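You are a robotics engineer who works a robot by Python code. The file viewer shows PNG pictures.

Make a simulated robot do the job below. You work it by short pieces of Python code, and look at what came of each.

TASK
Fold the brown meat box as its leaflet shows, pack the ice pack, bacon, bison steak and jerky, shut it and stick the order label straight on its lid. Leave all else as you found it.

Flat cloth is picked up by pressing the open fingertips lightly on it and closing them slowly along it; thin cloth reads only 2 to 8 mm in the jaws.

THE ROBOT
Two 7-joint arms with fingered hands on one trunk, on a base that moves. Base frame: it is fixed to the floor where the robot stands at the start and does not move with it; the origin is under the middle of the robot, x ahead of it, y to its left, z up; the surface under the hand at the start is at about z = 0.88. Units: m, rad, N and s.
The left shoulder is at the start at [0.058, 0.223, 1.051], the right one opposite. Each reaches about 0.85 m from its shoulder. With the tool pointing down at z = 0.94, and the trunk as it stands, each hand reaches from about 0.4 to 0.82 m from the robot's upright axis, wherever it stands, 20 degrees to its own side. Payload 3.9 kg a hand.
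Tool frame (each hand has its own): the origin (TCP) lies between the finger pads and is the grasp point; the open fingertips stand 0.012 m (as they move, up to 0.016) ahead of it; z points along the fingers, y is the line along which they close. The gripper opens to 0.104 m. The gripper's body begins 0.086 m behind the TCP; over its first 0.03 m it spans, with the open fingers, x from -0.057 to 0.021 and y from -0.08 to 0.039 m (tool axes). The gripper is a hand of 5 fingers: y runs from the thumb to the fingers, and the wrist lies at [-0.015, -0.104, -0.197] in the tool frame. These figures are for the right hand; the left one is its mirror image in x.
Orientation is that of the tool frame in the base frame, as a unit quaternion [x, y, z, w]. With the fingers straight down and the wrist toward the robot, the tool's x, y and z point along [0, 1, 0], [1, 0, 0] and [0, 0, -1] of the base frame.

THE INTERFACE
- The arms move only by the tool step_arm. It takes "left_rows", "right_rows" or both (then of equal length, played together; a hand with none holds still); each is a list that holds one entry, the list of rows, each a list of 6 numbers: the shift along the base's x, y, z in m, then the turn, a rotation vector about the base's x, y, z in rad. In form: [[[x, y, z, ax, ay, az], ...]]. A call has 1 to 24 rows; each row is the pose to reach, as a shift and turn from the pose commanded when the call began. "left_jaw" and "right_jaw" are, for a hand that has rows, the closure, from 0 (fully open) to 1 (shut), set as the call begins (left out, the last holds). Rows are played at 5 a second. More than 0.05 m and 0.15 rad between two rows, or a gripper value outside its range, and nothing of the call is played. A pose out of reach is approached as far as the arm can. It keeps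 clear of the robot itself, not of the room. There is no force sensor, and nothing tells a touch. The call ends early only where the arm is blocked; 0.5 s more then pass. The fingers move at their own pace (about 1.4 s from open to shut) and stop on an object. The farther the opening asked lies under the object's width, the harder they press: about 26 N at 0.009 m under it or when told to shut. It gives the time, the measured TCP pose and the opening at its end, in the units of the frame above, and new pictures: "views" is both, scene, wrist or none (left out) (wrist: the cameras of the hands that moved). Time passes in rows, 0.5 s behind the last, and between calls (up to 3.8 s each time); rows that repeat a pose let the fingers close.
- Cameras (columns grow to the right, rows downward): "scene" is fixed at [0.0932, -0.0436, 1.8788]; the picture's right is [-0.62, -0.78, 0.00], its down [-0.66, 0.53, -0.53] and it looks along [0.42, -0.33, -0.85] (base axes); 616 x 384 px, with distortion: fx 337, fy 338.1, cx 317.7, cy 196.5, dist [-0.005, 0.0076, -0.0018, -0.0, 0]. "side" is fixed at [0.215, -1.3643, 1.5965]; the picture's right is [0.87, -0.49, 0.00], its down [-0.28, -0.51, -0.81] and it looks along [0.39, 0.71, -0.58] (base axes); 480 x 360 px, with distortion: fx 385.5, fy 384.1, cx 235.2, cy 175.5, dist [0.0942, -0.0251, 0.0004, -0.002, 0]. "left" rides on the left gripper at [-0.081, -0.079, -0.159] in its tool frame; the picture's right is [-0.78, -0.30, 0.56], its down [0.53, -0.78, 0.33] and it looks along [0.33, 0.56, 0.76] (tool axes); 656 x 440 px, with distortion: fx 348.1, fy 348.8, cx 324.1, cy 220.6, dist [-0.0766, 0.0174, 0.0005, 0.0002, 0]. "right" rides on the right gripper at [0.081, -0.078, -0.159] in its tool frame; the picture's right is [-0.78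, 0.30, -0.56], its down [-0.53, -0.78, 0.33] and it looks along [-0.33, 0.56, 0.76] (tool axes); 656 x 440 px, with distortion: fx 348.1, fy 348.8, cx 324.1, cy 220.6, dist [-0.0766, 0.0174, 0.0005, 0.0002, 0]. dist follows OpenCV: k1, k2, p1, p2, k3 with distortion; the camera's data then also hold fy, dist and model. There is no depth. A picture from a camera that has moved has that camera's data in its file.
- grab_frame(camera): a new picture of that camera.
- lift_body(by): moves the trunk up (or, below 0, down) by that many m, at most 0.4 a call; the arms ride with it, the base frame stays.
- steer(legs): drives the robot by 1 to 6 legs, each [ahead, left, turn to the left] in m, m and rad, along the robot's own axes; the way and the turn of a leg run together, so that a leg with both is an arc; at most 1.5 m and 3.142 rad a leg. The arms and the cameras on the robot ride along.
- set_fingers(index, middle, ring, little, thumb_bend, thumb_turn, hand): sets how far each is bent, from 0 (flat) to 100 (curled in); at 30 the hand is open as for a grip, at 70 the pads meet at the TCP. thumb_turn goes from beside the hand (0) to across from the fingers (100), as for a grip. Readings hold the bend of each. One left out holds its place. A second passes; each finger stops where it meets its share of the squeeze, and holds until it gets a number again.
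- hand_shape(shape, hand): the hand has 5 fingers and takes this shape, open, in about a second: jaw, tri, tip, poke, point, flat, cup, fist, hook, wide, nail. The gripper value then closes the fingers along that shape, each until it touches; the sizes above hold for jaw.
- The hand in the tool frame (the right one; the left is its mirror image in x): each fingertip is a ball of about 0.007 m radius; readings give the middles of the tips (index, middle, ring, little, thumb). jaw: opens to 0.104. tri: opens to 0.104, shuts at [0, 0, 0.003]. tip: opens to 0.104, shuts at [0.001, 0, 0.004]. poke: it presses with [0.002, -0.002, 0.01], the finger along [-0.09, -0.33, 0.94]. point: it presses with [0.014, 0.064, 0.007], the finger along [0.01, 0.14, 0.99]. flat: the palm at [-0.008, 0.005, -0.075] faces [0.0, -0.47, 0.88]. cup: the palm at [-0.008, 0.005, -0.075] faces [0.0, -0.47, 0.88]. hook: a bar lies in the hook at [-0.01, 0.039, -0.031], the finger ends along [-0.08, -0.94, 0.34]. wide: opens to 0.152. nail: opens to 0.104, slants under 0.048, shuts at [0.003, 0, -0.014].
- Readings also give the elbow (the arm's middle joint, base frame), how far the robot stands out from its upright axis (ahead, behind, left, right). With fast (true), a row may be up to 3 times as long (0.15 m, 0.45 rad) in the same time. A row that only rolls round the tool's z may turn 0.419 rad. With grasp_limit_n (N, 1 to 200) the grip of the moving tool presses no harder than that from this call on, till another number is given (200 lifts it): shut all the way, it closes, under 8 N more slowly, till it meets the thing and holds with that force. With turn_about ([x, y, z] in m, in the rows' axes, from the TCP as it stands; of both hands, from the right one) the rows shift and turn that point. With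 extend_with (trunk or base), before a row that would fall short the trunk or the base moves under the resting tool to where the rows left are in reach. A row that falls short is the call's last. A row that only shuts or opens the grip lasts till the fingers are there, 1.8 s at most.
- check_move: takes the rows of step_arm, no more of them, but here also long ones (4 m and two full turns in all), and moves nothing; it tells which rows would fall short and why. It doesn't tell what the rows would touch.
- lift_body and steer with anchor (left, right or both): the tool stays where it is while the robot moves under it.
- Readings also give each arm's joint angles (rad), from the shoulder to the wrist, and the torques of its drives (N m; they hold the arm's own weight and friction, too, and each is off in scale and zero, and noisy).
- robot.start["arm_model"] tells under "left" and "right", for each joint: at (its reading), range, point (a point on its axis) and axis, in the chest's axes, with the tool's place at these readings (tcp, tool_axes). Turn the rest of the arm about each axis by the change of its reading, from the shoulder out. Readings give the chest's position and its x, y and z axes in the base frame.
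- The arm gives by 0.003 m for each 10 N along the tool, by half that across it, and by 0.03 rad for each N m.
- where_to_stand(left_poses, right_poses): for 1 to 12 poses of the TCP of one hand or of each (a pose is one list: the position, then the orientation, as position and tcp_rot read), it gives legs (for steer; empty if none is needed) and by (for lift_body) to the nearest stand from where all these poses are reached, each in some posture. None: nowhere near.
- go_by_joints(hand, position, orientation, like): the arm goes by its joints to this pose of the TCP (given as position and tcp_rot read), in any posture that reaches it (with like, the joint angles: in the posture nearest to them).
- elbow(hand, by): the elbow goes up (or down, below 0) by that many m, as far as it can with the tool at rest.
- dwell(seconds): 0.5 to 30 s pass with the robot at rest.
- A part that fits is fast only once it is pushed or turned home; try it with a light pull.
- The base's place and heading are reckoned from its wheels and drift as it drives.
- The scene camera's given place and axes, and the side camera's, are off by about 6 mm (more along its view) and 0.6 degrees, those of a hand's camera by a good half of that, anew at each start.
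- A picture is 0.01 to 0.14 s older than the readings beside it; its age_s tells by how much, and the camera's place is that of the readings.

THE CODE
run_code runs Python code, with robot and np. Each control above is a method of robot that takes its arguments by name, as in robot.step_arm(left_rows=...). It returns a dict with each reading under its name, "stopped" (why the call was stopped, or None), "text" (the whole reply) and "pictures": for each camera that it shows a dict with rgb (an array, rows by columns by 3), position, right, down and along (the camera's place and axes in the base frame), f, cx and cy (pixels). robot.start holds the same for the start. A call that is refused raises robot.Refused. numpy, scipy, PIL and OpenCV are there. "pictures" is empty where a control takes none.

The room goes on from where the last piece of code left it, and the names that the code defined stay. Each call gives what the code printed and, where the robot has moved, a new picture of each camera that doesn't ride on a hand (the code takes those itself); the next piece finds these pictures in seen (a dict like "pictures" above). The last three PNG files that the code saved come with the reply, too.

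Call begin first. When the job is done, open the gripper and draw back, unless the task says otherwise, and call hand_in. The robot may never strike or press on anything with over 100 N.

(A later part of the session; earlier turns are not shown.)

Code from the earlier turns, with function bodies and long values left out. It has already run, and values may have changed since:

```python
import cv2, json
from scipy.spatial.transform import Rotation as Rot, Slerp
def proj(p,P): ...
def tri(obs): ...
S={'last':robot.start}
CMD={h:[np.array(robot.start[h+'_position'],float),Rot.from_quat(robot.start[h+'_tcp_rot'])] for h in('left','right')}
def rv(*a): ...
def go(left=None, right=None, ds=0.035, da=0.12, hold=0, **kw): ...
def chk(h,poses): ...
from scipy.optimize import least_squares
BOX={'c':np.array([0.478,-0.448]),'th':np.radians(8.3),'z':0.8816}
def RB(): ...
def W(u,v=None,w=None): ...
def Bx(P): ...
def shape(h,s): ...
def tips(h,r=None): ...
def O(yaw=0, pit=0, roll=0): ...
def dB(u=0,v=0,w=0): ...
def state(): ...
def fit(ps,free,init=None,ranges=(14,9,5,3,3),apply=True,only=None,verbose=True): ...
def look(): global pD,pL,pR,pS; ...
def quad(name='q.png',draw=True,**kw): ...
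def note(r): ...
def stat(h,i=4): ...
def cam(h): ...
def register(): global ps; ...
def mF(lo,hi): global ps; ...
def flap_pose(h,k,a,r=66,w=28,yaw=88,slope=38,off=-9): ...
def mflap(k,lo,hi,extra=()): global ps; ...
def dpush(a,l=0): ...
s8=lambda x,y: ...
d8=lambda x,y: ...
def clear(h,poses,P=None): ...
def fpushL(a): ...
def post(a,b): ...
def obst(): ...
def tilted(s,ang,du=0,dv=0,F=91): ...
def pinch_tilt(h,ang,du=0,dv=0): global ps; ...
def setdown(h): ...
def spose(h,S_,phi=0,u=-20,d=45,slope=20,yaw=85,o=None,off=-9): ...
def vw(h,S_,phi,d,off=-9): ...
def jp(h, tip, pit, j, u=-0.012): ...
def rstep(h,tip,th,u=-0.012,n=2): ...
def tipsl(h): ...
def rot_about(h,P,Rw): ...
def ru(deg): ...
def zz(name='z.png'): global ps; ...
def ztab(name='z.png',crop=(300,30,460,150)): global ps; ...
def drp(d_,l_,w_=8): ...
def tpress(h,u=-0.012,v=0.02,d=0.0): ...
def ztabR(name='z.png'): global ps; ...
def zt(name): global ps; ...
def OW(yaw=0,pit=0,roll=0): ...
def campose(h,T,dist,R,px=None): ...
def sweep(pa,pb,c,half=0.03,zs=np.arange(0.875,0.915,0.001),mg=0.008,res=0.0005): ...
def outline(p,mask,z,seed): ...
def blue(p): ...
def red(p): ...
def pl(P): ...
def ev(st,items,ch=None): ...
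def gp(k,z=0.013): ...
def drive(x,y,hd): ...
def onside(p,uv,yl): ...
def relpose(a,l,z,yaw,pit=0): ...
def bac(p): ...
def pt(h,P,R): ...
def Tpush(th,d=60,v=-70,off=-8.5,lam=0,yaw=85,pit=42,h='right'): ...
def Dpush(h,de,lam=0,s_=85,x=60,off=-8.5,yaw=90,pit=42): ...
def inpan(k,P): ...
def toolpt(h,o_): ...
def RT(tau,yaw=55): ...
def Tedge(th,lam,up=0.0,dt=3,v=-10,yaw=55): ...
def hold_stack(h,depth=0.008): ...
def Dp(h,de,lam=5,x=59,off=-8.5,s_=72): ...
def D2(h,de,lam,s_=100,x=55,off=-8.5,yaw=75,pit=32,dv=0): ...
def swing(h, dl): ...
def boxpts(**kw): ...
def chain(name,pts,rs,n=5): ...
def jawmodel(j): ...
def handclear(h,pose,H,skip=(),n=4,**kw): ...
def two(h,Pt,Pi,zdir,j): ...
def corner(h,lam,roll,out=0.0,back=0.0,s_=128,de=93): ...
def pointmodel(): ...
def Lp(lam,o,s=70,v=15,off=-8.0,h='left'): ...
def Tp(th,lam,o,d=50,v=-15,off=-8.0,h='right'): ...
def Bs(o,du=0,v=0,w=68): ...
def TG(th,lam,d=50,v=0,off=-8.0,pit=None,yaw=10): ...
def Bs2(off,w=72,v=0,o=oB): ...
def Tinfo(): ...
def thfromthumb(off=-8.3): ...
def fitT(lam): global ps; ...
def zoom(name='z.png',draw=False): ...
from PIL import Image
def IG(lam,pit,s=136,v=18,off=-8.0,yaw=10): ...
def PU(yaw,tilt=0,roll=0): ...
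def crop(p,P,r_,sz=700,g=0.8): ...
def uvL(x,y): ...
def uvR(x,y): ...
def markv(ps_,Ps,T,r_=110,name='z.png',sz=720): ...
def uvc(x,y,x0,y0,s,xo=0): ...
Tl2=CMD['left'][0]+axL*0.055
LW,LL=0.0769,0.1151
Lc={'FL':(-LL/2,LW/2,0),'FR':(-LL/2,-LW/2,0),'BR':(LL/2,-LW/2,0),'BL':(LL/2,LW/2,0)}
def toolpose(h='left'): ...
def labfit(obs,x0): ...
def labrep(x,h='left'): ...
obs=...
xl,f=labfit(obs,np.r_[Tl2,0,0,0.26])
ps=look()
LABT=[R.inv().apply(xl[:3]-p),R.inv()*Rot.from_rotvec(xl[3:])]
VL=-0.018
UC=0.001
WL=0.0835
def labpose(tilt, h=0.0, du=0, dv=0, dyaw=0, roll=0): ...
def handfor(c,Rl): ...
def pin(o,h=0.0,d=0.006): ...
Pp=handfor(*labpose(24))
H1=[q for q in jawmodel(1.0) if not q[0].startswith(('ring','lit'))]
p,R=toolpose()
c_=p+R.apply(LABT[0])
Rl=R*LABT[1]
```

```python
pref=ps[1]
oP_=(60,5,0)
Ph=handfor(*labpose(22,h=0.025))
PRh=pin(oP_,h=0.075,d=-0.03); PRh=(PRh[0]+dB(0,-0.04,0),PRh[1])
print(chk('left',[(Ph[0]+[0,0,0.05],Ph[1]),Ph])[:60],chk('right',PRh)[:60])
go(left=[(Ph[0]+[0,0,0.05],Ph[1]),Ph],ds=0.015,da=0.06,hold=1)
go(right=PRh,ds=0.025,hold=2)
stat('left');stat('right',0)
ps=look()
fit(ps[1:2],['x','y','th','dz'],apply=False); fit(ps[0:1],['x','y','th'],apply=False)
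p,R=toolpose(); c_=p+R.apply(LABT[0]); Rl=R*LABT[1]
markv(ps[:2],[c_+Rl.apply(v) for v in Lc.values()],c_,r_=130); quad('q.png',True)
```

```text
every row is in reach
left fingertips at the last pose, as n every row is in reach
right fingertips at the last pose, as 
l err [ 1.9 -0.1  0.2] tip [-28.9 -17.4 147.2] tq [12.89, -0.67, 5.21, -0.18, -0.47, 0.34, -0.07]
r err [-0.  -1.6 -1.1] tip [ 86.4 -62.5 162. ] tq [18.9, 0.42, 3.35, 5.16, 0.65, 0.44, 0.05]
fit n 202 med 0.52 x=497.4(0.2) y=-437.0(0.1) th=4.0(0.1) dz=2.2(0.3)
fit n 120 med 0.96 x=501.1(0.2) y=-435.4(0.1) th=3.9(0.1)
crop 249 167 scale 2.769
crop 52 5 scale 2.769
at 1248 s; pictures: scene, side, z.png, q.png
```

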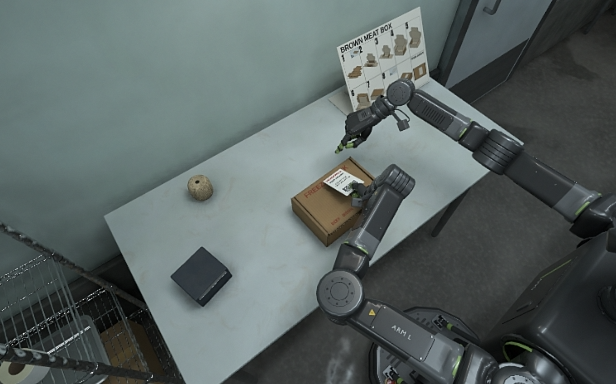

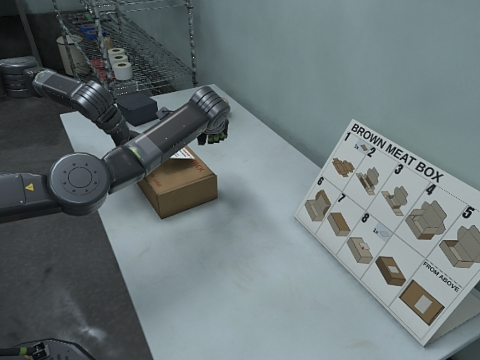

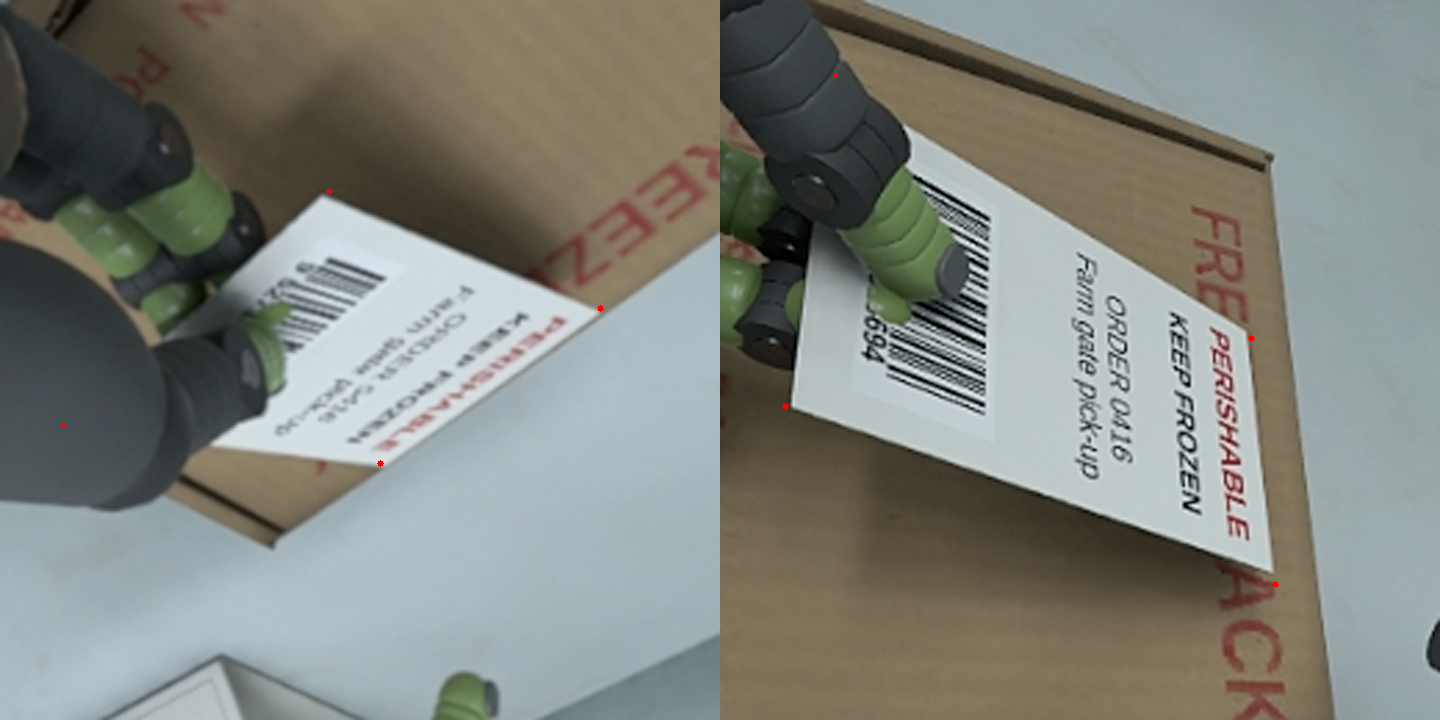

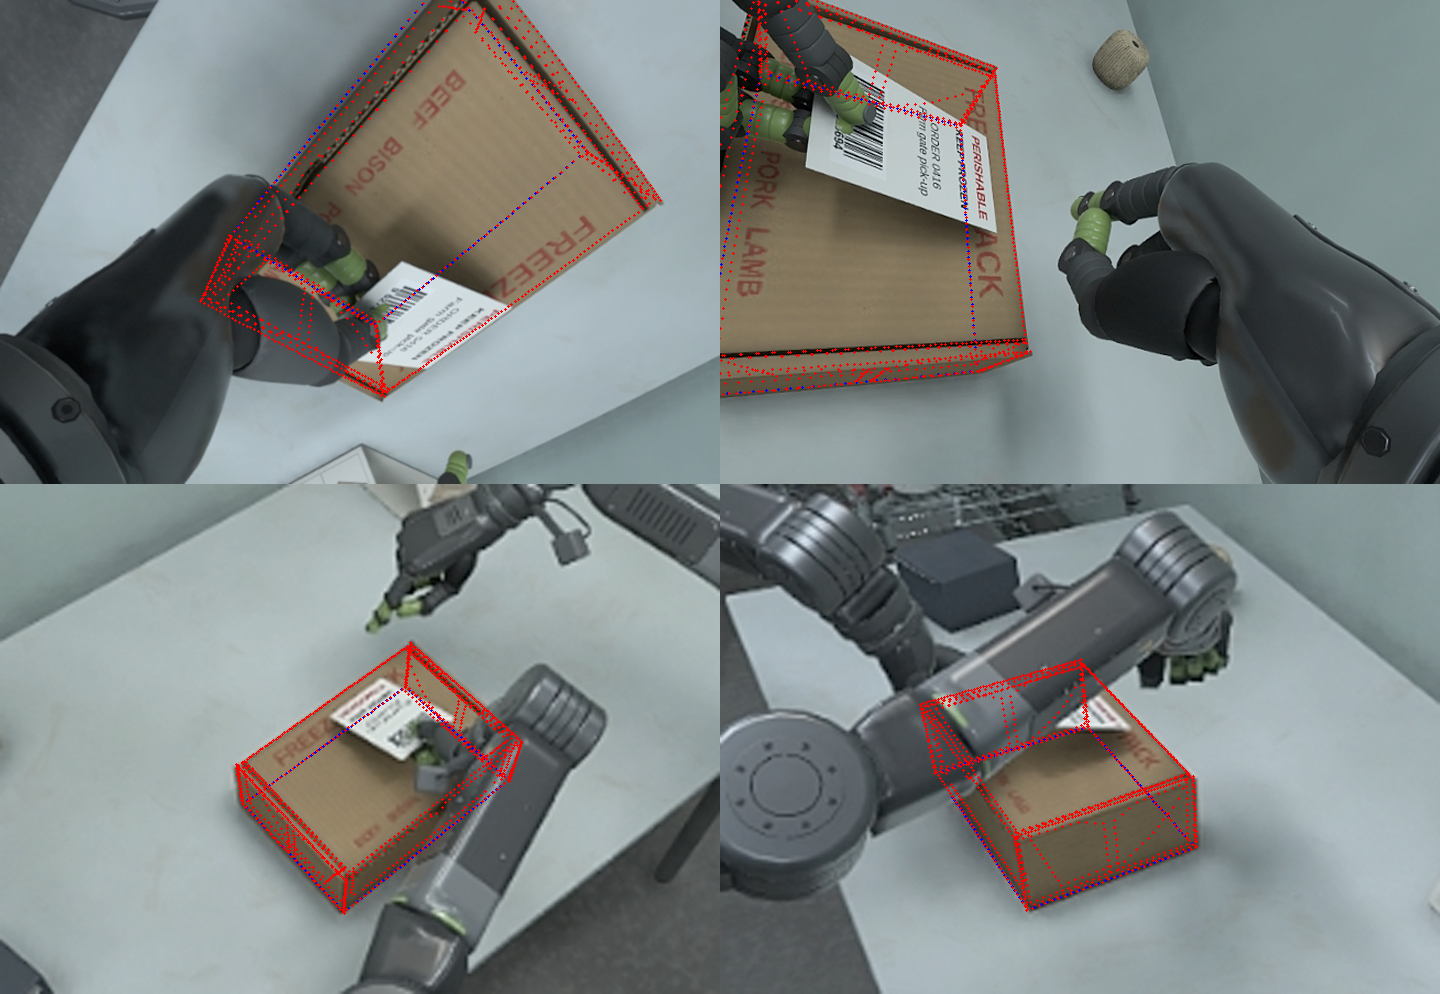

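```python
def tobox(p,free=('x','y','th','dz')):
    a=fit([p],list(free),apply=False,ranges=(9,5,3,3)); s=state()
    Ra,ta=rv(0,0,np.radians(a['th']))*rv(np.radians(a['roll']),np.radians(a['pitch']),0),np.array([a['x']/1000,a['y']/1000,BOX['z']+a['dz']/1000])
    Rs,ts=RB(),np.r_[BOX['c'],BOX['z']]; D=Rs*Ra.inv(); q=dict(p)
    q['position']=D.apply(np.array(p['position'])-ta)+ts
    for k in('right','down','along'): q[k]=D.apply(np.array(p[k]))
    return q
qL,qR=tobox(ps[0]),tobox(ps[1])
s_=720/260
obs=[(qL,k,uvc(*a,249,167,s_)) for k,a in[('FL',(325,194)),('BL',(600,311)),('BR',(380,466))]]+[(qR,k,uvc(*a,52,5,s_,720)) for k,a in[('FR',(791,406)),('BR',(1273,572)),('BL',(1247,331))]]
xl,f=labfit(obs,np.r_[c_,Rl.as_rotvec()]); print(f.round(1))
def labbox(x):
    Rl=Rot.from_rotvec(x[3:]); print('box-frame ypr',(RB().inv()*Rl).as_euler('ZYX',degrees=True).round(1),{k:(Bx(x[:3]+Rl.apply(v))*1000).round(1).tolist() for k,v in Lc.items()})
labbox(xl); labrep(xl)
def lidortho(p,w=0.084,res=0.0004,g=True):
    us=np.arange(0.105,-0.105,-res); vs=np.arange(0.14,-0.14,-res); U,V=np.meshgrid(us,vs,indexing='ij')
    uv=np.nan_to_num(proj(p,W(np.c_[U.ravel(),V.ravel(),np.full(U.size,w)])),nan=-10).astype(np.float32)
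    im=np.ascontiguousarray(cv2.remap(p['rgb'],uv[:,0].reshape(U.shape),uv[:,1].reshape(U.shape),cv2.INTER_CUBIC))
    px=lambda u,v:(int(round((0.14-v)/res)),int(round((0.105-u)/res)))
    if g:
        cv2.rectangle(im,px(UC+LL/2,VL+LW/2),px(UC-LL/2,VL-LW/2),(0,255,0),1); cv2.rectangle(im,px(0.0875,0.1265),px(-0.0885,-0.1265),(255,255,0),1)
    return im
Image.fromarray(np.vstack([np.hstack([lidortho(qL),lidortho(qR)]),np.hstack([lidortho(tobox(pref)),lidortho(ps[2])])])).save('m.png')
```

```text
fit n 117 med 0.59 x=499.9(0.3) y=-436.0(0.2) th=3.8(0.1) dz=2.3(0.3)
fit n 202 med 0.48 x=497.3(0.2) y=-437.1(0.1) th=4.0(0.1) dz=2.3(0.2)
[ 1.1  1.4  1.4 -1.9  3.4  1.  -2.7  0.1  1.4  2.6 -1.6  1.1]
box-frame ypr [ 1.  22.2 -1.6] {'FL': [-48.7, 20.3, 150.2], 'FR': [-46.5, -56.6, 152.2], 'BR': [60.1, -54.7, 108.8], 'BL': [57.9, 22.2, 106.8]}
world c [ 504.  -452.1 1011.1] ypr [ 5.  22.2 -1.6]
in hand: front mid [-16.3  -3.2   0.3] ypr [10.  -2.9 -6.6]
fit n 331 med 0.53 x=496.1(0.2) y=-437.2(0.2) th=3.9(0.1) dz=0.6(0.4)
at 1248 s; pictures: m.png
```

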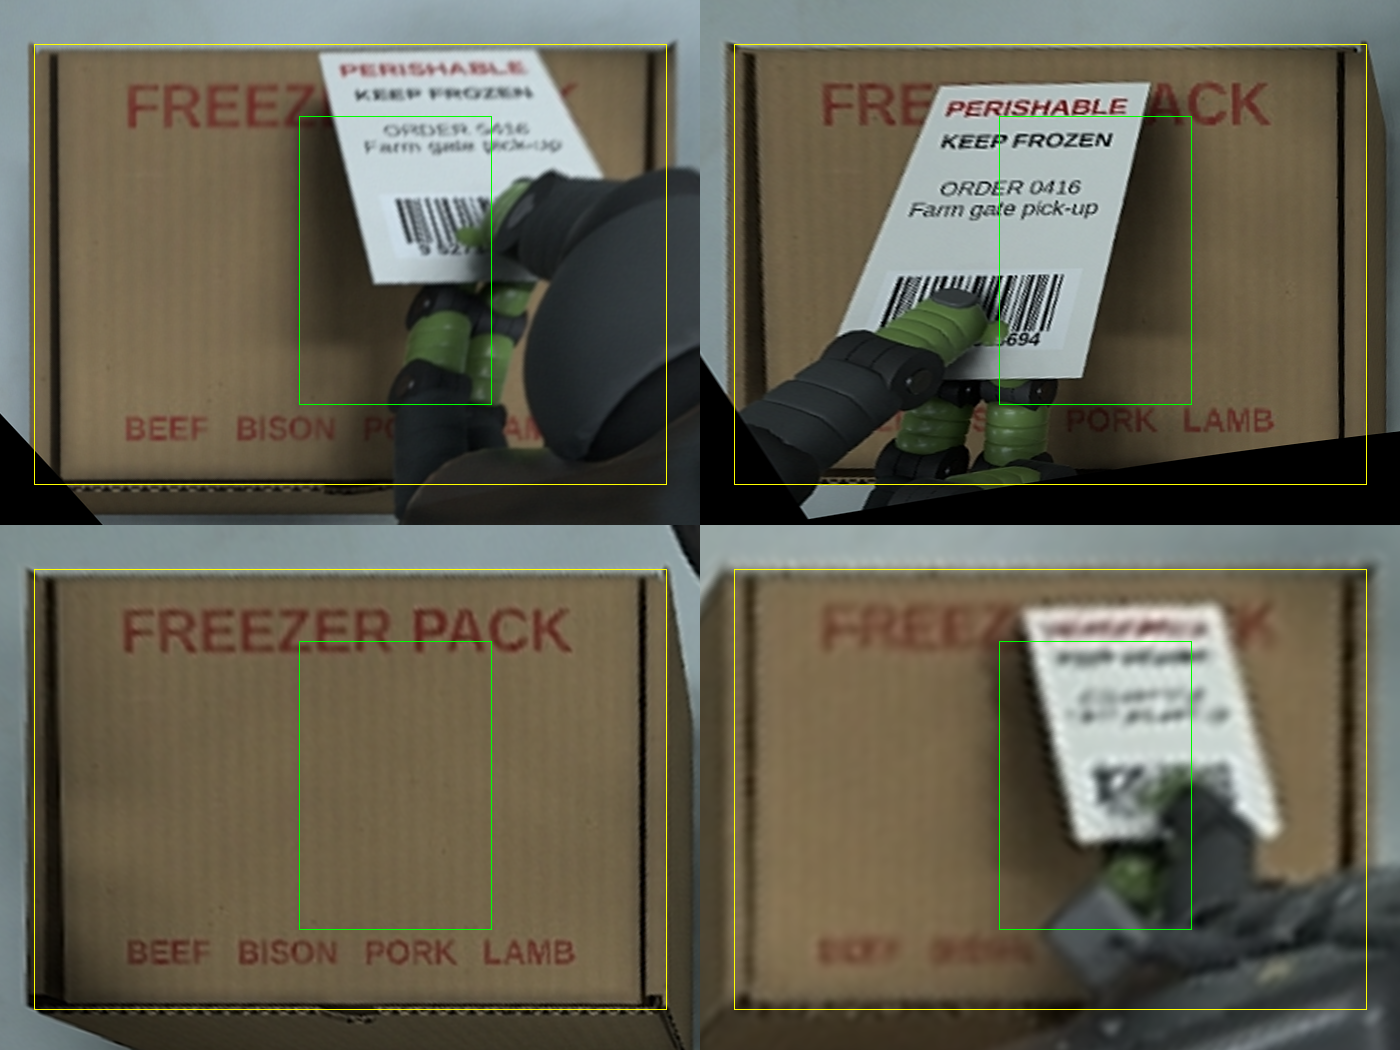

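```python
UC=0.0; WL=0.083
p,R=CMD['left']; LABT=[R.inv().apply(xl[:3]-p),R.inv()*Rot.from_rotvec(xl[3:])]
go(left=handfor(*labpose(22,h=0.004)),ds=0.005,da=0.03,hold=2)
stat('left',0); print((Bx(tips('left'))*1000).round(1))
ps=look(); qL,qR=tobox(ps[0]),tobox(ps[1])
c_,Rl=labpose(22,h=0.004)
markv([qL,qR],[c_+Rl.apply(v) for v in Lc.values()],c_,r_=130)
Image.fromarray(np.hstack([lidortho(qL),lidortho(qR)])).save('m.png')
```

```text
l err [-0.1  0.5  0.8] tip [-33.7  -9.2 116.5] tq [12.37, 0.31, 5.76, -0.22, -0.44, 0.46, -0.14]
[[ -33.7   -9.2  116.5]
 [ -37.5  -25.8  117.3]
 [ -97.   -30.7  154.5]
 [-104.3  -42.1  157.1]
 [ -32.5  -17.   126.8]]
fit n 136 med 0.86 x=499.6(0.3) y=-434.6(0.1) th=3.9(0.1) dz=1.1(0.3)
fit n 203 med 0.46 x=497.4(0.2) y=-437.1(0.1) th=4.0(0.1) dz=2.3(0.2)
crop 251 168 scale 2.769
crop 39 23 scale 2.769
at 1249 s; pictures: scene, side, z.png, m.png
```

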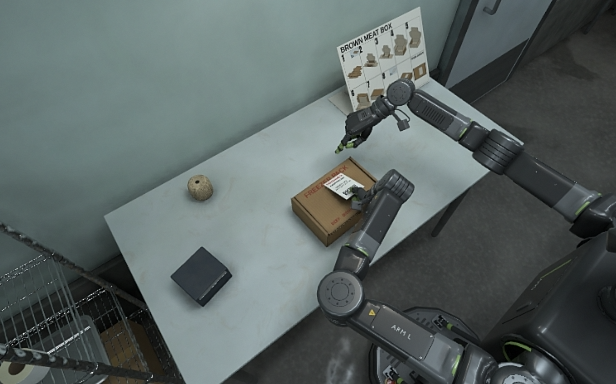

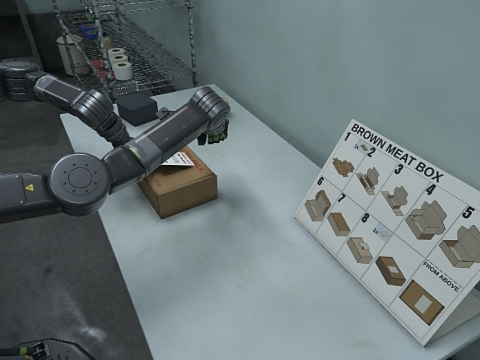

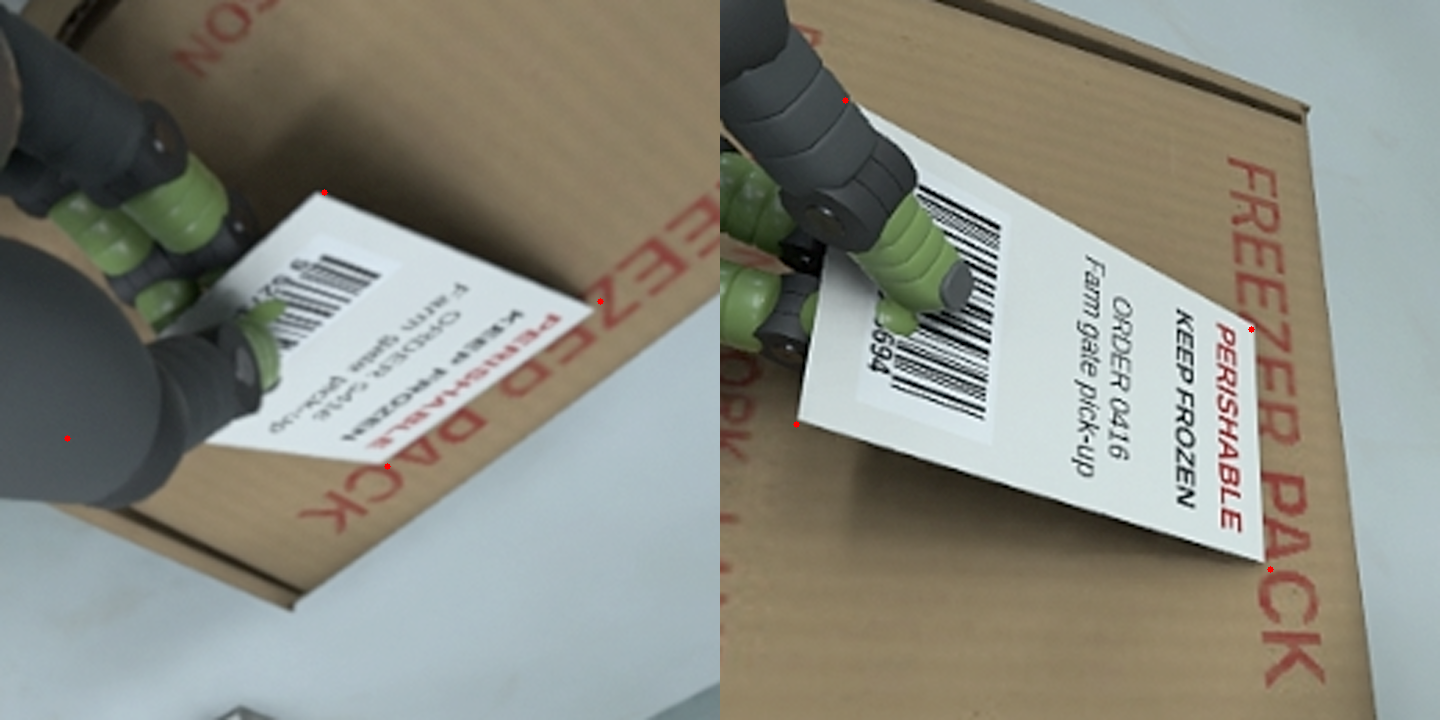

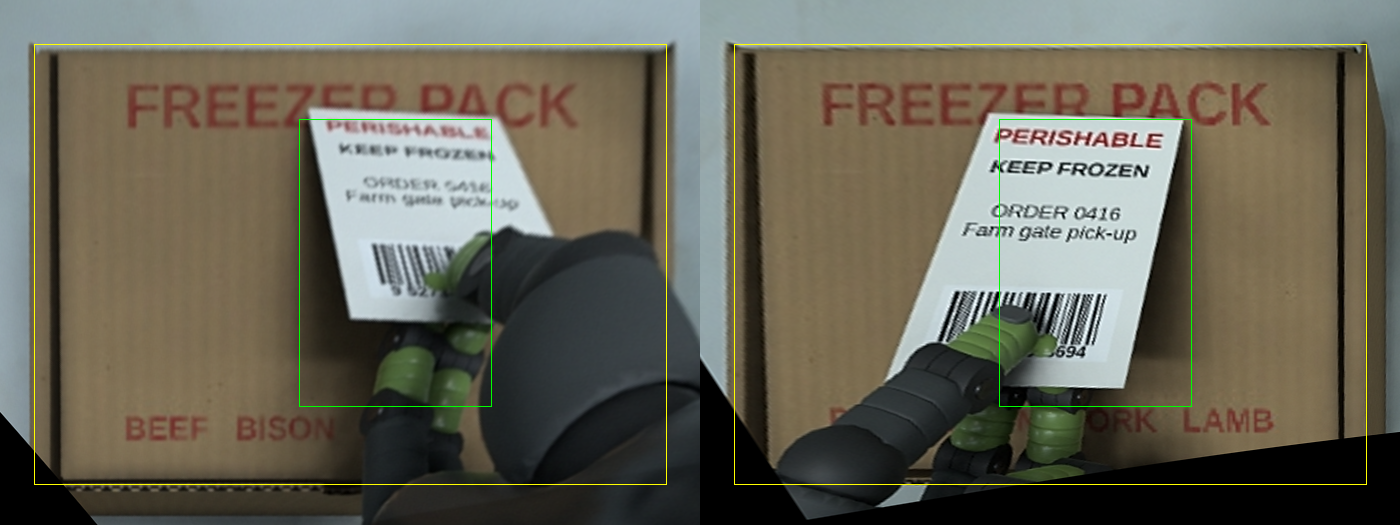

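```python
RES=0.0004
def o2b(x,y,w=0.084): return np.array([0.105-y*RES,0.14-x*RES,w])
def edgeline(G,pts,dirn,rng=8):
    out=[]
    for x,y in pts:
        s=np.arange(-rng,rng+0.01,0.25); X=(x+dirn[0]*s).astype(np.float32)[None]; Y=(y+dirn[1]*s).astype(np.float32)[None]
        g=np.abs(np.gradient(cv2.remap(G,X,Y,cv2.INTER_LINEAR)[0])); k=g.argmax(); m=slice(max(0,k-8),k+9); t=(g[m]**2*s[m]).sum()/(g[m]**2).sum()
        out.append((x+dirn[0]*t,y+dirn[1]*t))
    out=np.array(out,np.float32); vx,vy,x0,y0=cv2.fitLine(out,cv2.DIST_HUBER,0,0.01,0.01).ravel(); return np.array([x0,y0]),np.array([vx,vy])
def isect(a,b): t=np.linalg.solve(np.c_[a[1],-b[1]],b[0]-a[0]); return a[0]+a[1]*t[0]
def faredge(q):
    im=lidortho(q,g=False).astype(np.float32); G=cv2.GaussianBlur(im[...,2],(0,0),1.0)
    m=((im[...,2]>140)&(im[...,2]>im[...,0]*0.85)).astype(np.uint8); m[:62]=0; m[:,:200]=0; m[:,600:]=0
    m=cv2.morphologyEx(m,cv2.MORPH_CLOSE,np.ones((9,9))); n,lab,stt,_=cv2.connectedComponentsWithStats(m); m=lab==1+stt[1:,4].argmax()
    ys=np.where(m.any(1))[0]; y0=ys.min(); r0=np.where(m[y0+16])[0]; xs=np.arange(r0.min()+25,r0.max()-25,4)
    top=edgeline(G,[(x,np.where(m[:,x])[0].min()) for x in xs],(0,1),5)
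    yy=np.arange(y0+18,y0+85,3); le=edgeline(G,[(np.where(m[y])[0].min(),y) for y in yy],(1,0),5); ri=edgeline(G,[(np.where(m[y])[0].max(),y) for y in yy],(1,0),5)
    bk=edgeline(G,[(x,50) for x in np.arange(80,620,6)],(0,1),12)
    return isect(top,le),isect(top,ri),np.degrees(np.arctan(bk[1][1]/bk[1][0])),bk[0]
def farmeas():
    global ps,qL,qR
    ps=look(); qL,qR=tobox(ps[0]),tobox(ps[1]); E=[faredge(q) for q in(qL,qR)]; X=[]
    for i in(0,1):
        P,e=tri([(q,proj(q,W(o2b(*e_[i]))[None])[0]) for q,e_ in zip((qL,qR),E)]); X.append(Bx(P)*1000); print('corner',X[-1].round(1),(e*1000).round(1))
    for e_ in E: d=e_[1]-e_[0]; print('edge in ortho %.2f deg (cw+), lid back edge %.2f at y %.1f'%(np.degrees(np.arctan2(d[1],d[0])),e_[2],e_[3][1]),(o2b(*((e_[0]+e_[1])/2))*1000).round(1))
    d=X[0]-X[1]; print('yaw %.2f roll %.2f mid'%(-np.degrees(np.arctan2(d[0],d[1])),np.degrees(np.arctan2(d[2],d[1]))),((X[0]+X[1])/2).round(1)); return X
X=farmeas()
```

```text
fit n 133 med 0.87 x=499.9(0.3) y=-434.4(0.2) th=3.9(0.1) dz=0.8(0.3)
fit n 205 med 0.50 x=497.4(0.2) y=-437.0(0.1) th=4.0(0.1) dz=2.3(0.3)
corner [56.5 19.3 89.9] [0.5 0.5]
corner [ 54.4 -56.1  88.7] [0.9 0.9]
edge in ortho 2.94 deg (cw+), lid back edge -0.01 at y 48.5 [ 60.2 -21.2  84. ]
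edge in ortho 1.76 deg (cw+), lid back edge -0.03 at y 47.1 [ 58.6 -14.4  84. ]
yaw -1.62 roll 0.91 mid [ 55.5 -18.4  89.3]
at 1249 s; pictures: none, as the robot has not moved
```

```python
def corr(X,utarget=57.0,wt=85.5,gain=1.0):
    d=X[0]-X[1]; yaw=-np.arctan2(d[0],d[1]); roll=np.arctan2(d[2],d[1]); mid=(X[0]+X[1])/2
    Rw=RB()*rv(0,0,-yaw*gain)*rv(-roll*gain,0,0)*RB().inv(); P=rot_about('left',W(mid/1000),Rw)
    return (P[0]+dB(*(np.array([utarget,VL*1000,wt])-mid)/1000),P[1])
go(left=corr(X,wt=86.0,gain=0.85),ds=0.002,da=0.01,hold=2)
X=farmeas()
Image.fromarray(np.hstack([lidortho(qL),lidortho(qR)])).save('m.png')
```

```text
fit n 133 med 0.63 x=499.5(0.3) y=-434.4(0.1) th=3.9(0.1) dz=2.0(0.3)
fit n 203 med 0.51 x=497.5(0.2) y=-436.8(0.1) th=4.0(0.1) dz=2.1(0.3)
corner [58.7 18.5 87.5] [0.6 0.6]
corner [ 57.3 -56.8  86.6] [0.9 0.9]
edge in ortho 2.17 deg (cw+), lid back edge 0.06 at y 48.5 [ 60.4 -20.7  84. ]
edge in ortho 1.17 deg (cw+), lid back edge -0.02 at y 47.1 [ 60.2 -16.6  84. ]
yaw -1.06 roll 0.74 mid [ 58.  -19.1  87. ]
at 1251 s; pictures: scene, side, m.png
```

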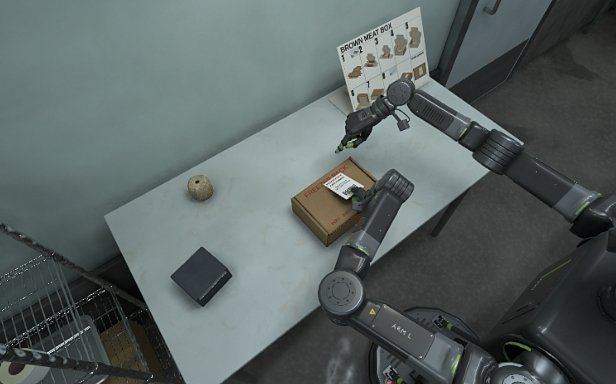

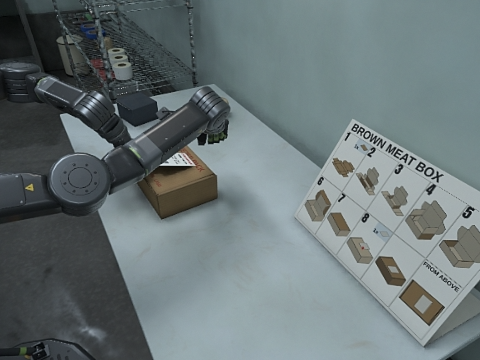

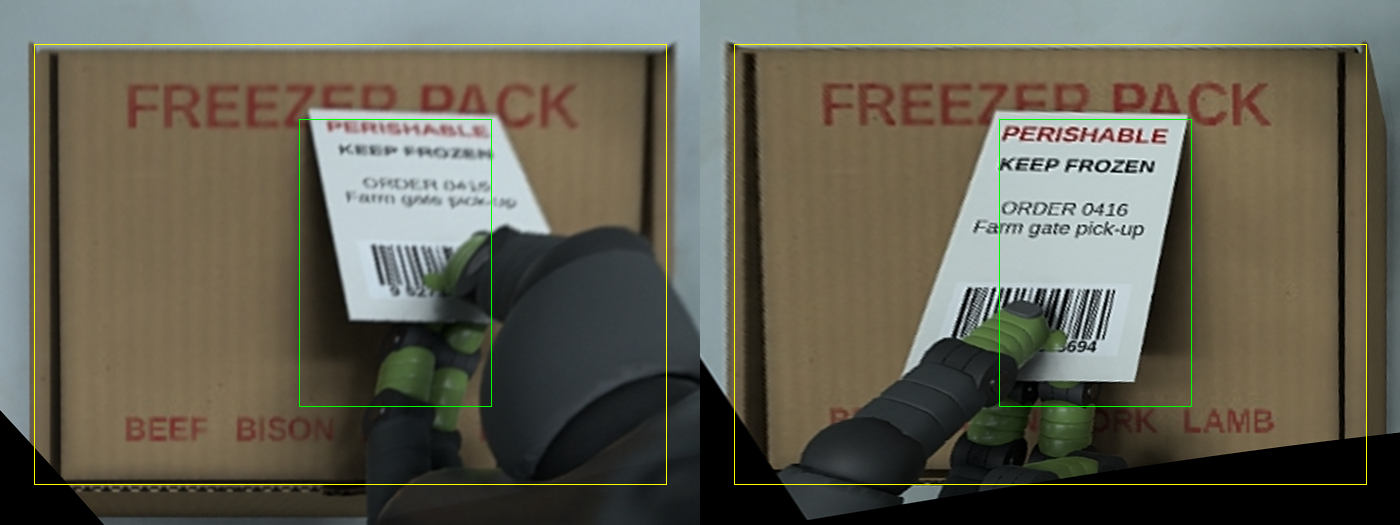

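```python
go(left=corr(X,wt=85.3,gain=1.0),ds=0.002,da=0.01,hold=2)
X=farmeas()
Image.fromarray(np.hstack([lidortho(qL),lidortho(qR)])).save('m.png')
markv([qL,qR],None,W(0.02,VL,0.1),r_=130)
```

```text
fit n 139 med 0.57 x=500.3(0.2) y=-435.0(0.1) th=3.9(0.1) dz=2.7(0.2)
fit n 204 med 0.49 x=497.4(0.2) y=-436.9(0.1) th=4.0(0.1) dz=2.2(0.2)
corner [57.4 18.7 86.2] [0.6 0.6]
corner [ 57.5 -56.5  86.4] [0.8 0.8]
edge in ortho 0.01 deg (cw+), lid back edge -0.11 at y 48.8 [ 59.2 -20.3  84. ]
edge in ortho -0.31 deg (cw+), lid back edge -0.03 at y 46.8 [ 59.2 -17.   84. ]
yaw 0.09 roll -0.09 mid [ 57.5 -18.9  86.3]
crop 268 174 scale 2.769
crop 59 34 scale 2.769
at 1252 s; pictures: scene, side, m.png, z.png
```

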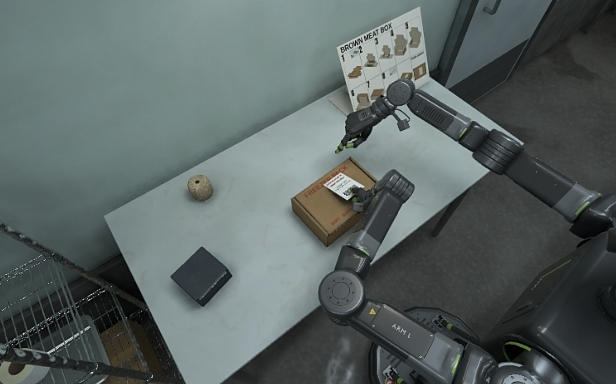

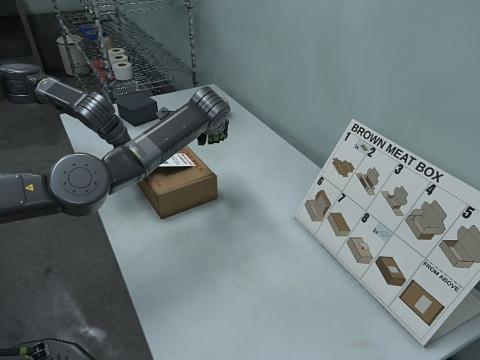

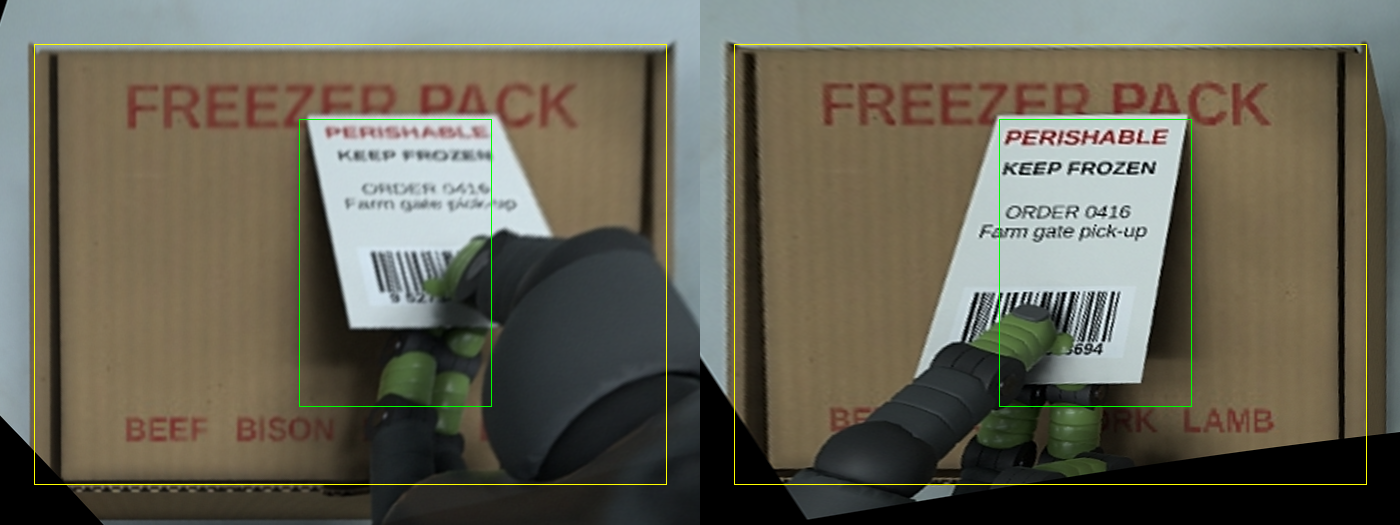

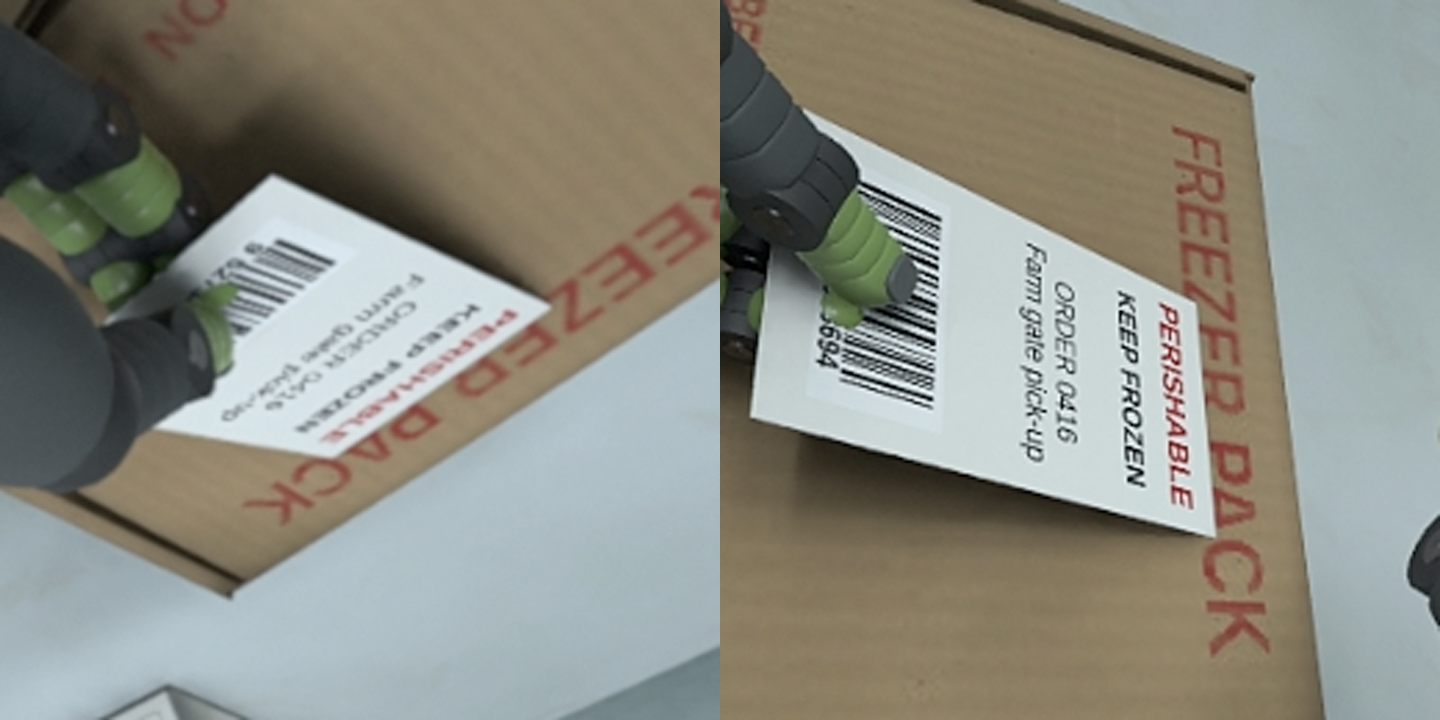

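```python
go(left=(CMD['left'][0]-[0,0,0.0012],None),ds=0.002,hold=1)
oP_=(58,0,0)
def pinw(w,u=0.0525,v=VL-0.001-0.0015): return pt('right',W(u,v,w),O(*oP_))
print(chk('right',[pinw(0.11),pinw(0.088)])[:60])
go(right=[pinw(0.135,u=0.06),pinw(0.108)],ds=0.012,hold=2)
stat('right',0)
ps=look(); markv(ps[:2],[tips('right')[0]],W(0.04,VL,0.1),r_=110)
```

```text
every row is in reach
right fingertips at the last pose, as 
r err [-1.1 -2.9  0.2] tip [ 49.  -26.4 106.3] tq [18.05, -0.11, 4.65, 4.19, 0.46, 0.55, -0.01]
crop 304 204 scale 3.273
crop 201 71 scale 3.273
at 1254 s; pictures: scene, side, z.png
```

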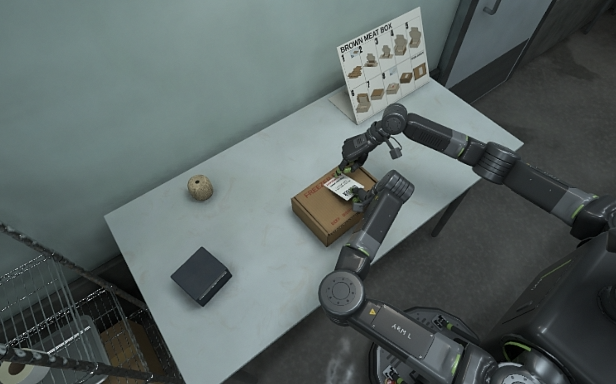

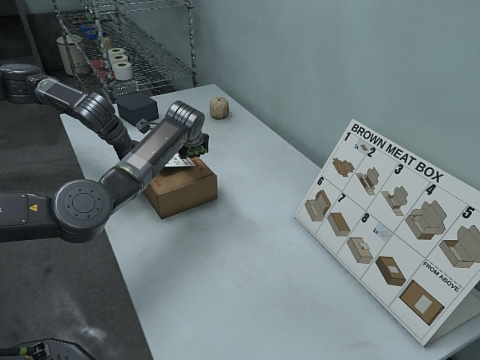

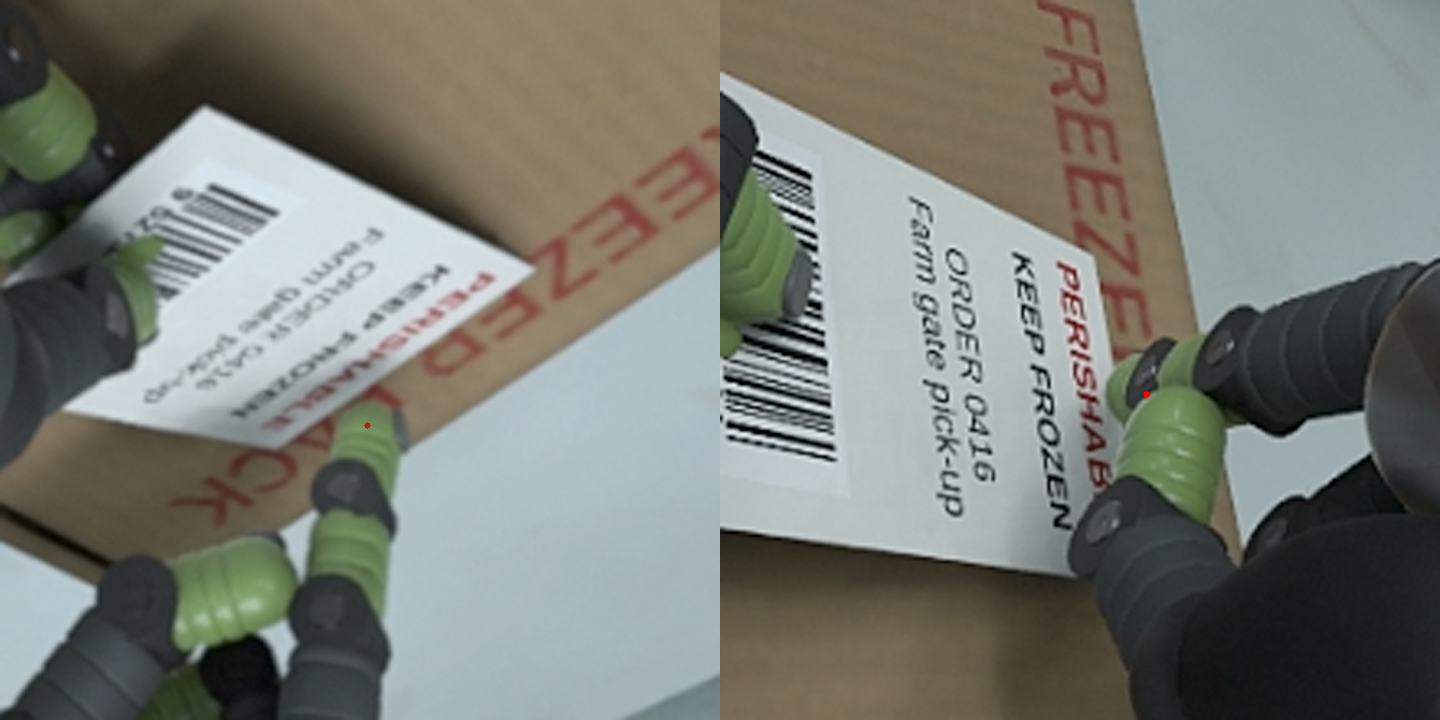

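```python
s_=720/220
Pt,e=tri([(ps[0],uvc(369,428,304,204,s_)),(ps[1],uvc(1135,386,201,71,s_,720))]); print('tip',(Bx(Pt)*1000).round(1),e*1000)
Pc,e=tri([(ps[0],uvc(535,269,304,204,s_)),(ps[1],uvc(1094,252,201,71,s_,720))]); print('BL',(Bx(Pc)*1000).round(1),e*1000)
print('tip - far-edge middle',(Bx(Pt)-Bx(Pc))*1000+[0,38,0], S['last']['right_fingertips'][0])
```

```text
tip [ 46.3 -25.4 108.2] [0.9649 0.9649]
BL [58.1 17.  88. ] [1.1947 1.1947]
tip - far-edge middle [-11.775   -4.3788  20.2306] [0.0144, 0.0582, 0.0029]
at 1254 s; pictures: none, as the robot has not moved
```

```python
P1=CMD['right'][0]+dB(0.006,0.0044,-0.004)
go(right=(P1,None),ds=0.003,hold=1); stat('right',0)
for dz in(0.0065,0.0085,0.0105):
    go(right=(P1-[0,0,dz],None),ds=0.002,hold=1); stat('right',0); print(S['last']['right_fingertips'][0])
ps=look(); markv(ps[:2],None,W(0.04,VL,0.1),r_=110)
```

```text
r err [-1.3 -2.2 -0.1] tip [ 54.9 -21.4 102. ] tq [18.63, -0.37, 4.41, 4.7, 0.44, 0.64, 0.05]
r err [-1.3 -2.  -0. ] tip [ 54.8 -21.1  95.6] tq [18.12, 0.03, 4.17, 4.81, 0.36, 0.66, 0.1]
[0.0144, 0.0582, 0.0029]
r err [-0.2 -1.3  0.5] tip [ 55.9 -20.4  94.1] tq [17.94, -0.73, 4.13, 4.49, 0.42, 0.66, -0.04]
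[0.0144, 0.0582, 0.0029]
r err [-1.3 -0.9 -0.7] tip [ 58.4 -18.2  93.5] tq [18.22, -0.36, 3.77, 4.37, 0.34, 0.57, 0.04]
[0.0124, 0.0616, 0.0003]
crop 304 204 scale 3.273
crop 205 68 scale 3.273
at 1258 s; pictures: scene, side, z.png
```

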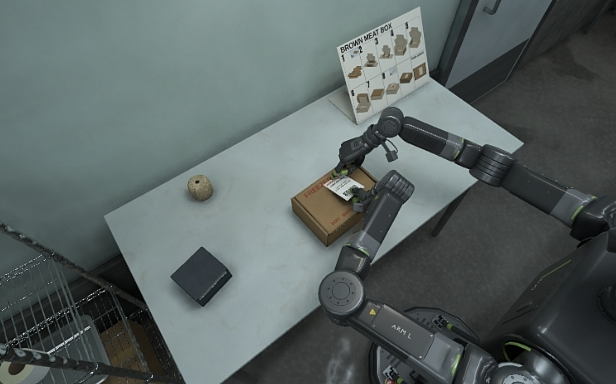

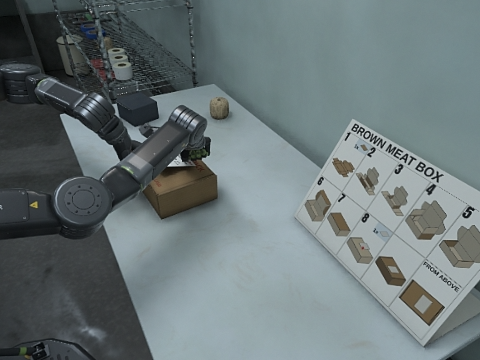

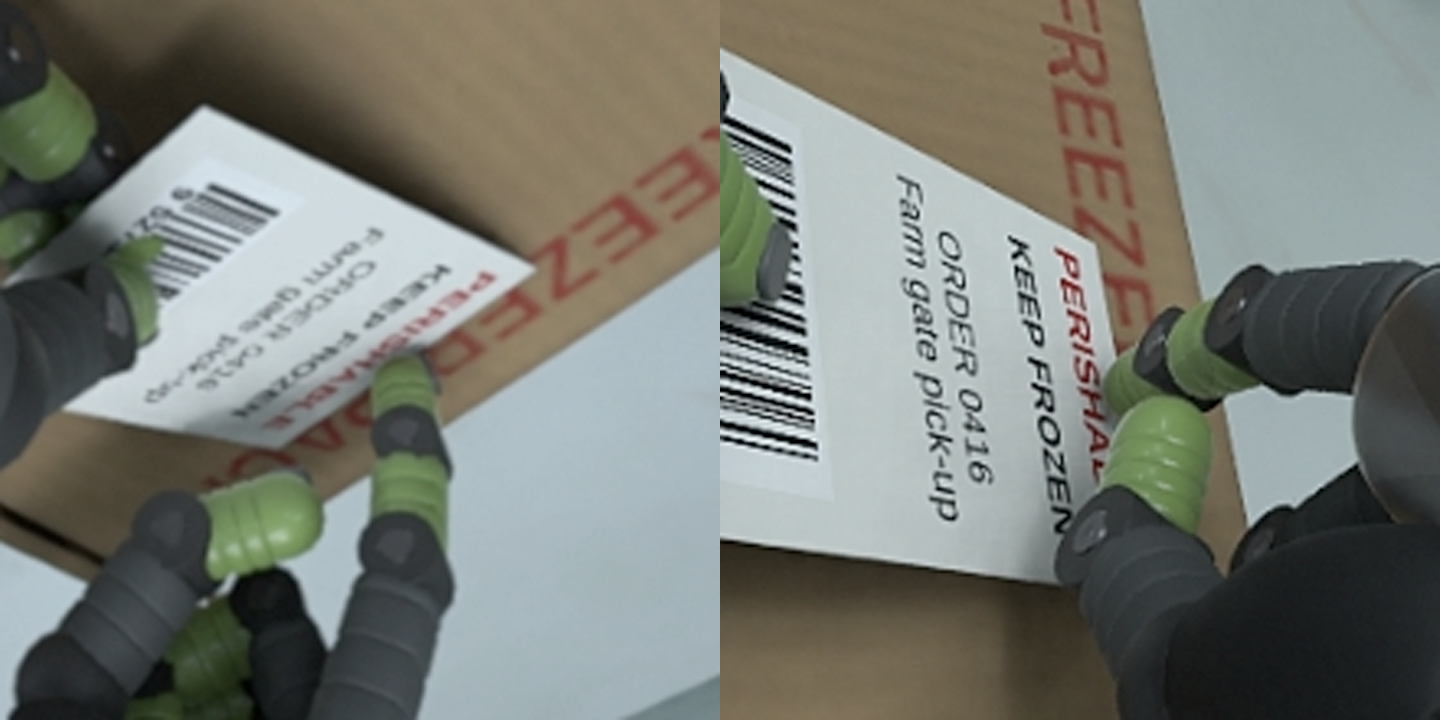

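```python
Pt,e=tri([(ps[0],uvc(405,385,304,204,s_)),(ps[1],uvc(1134,383,205,68,s_,720))]); print('tip',(Bx(Pt)*1000).round(1),e*1000)
Pc,e=tri([(ps[0],uvc(536,268,304,204,s_)),(ps[1],uvc(1094,241,205,68,s_,720))]); print('BL',(Bx(Pc)*1000).round(1),e*1000)
print('tip - far-edge middle',(Bx(Pt)-Bx(Pc))*1000+[0,38,0])
markv(ps[:2],[Pt],Pt,r_=45)
```

```text
tip [ 54.7 -18.6  96.8] [1.1718 1.1718]
BL [58.  17.5 88. ] [1.0977 1.0977]
tip - far-edge middle [-3.3566  1.9462  8.7426]
crop 381 275 scale 8.000
crop 287 138 scale 8.000
at 1258 s; pictures: z.png
```

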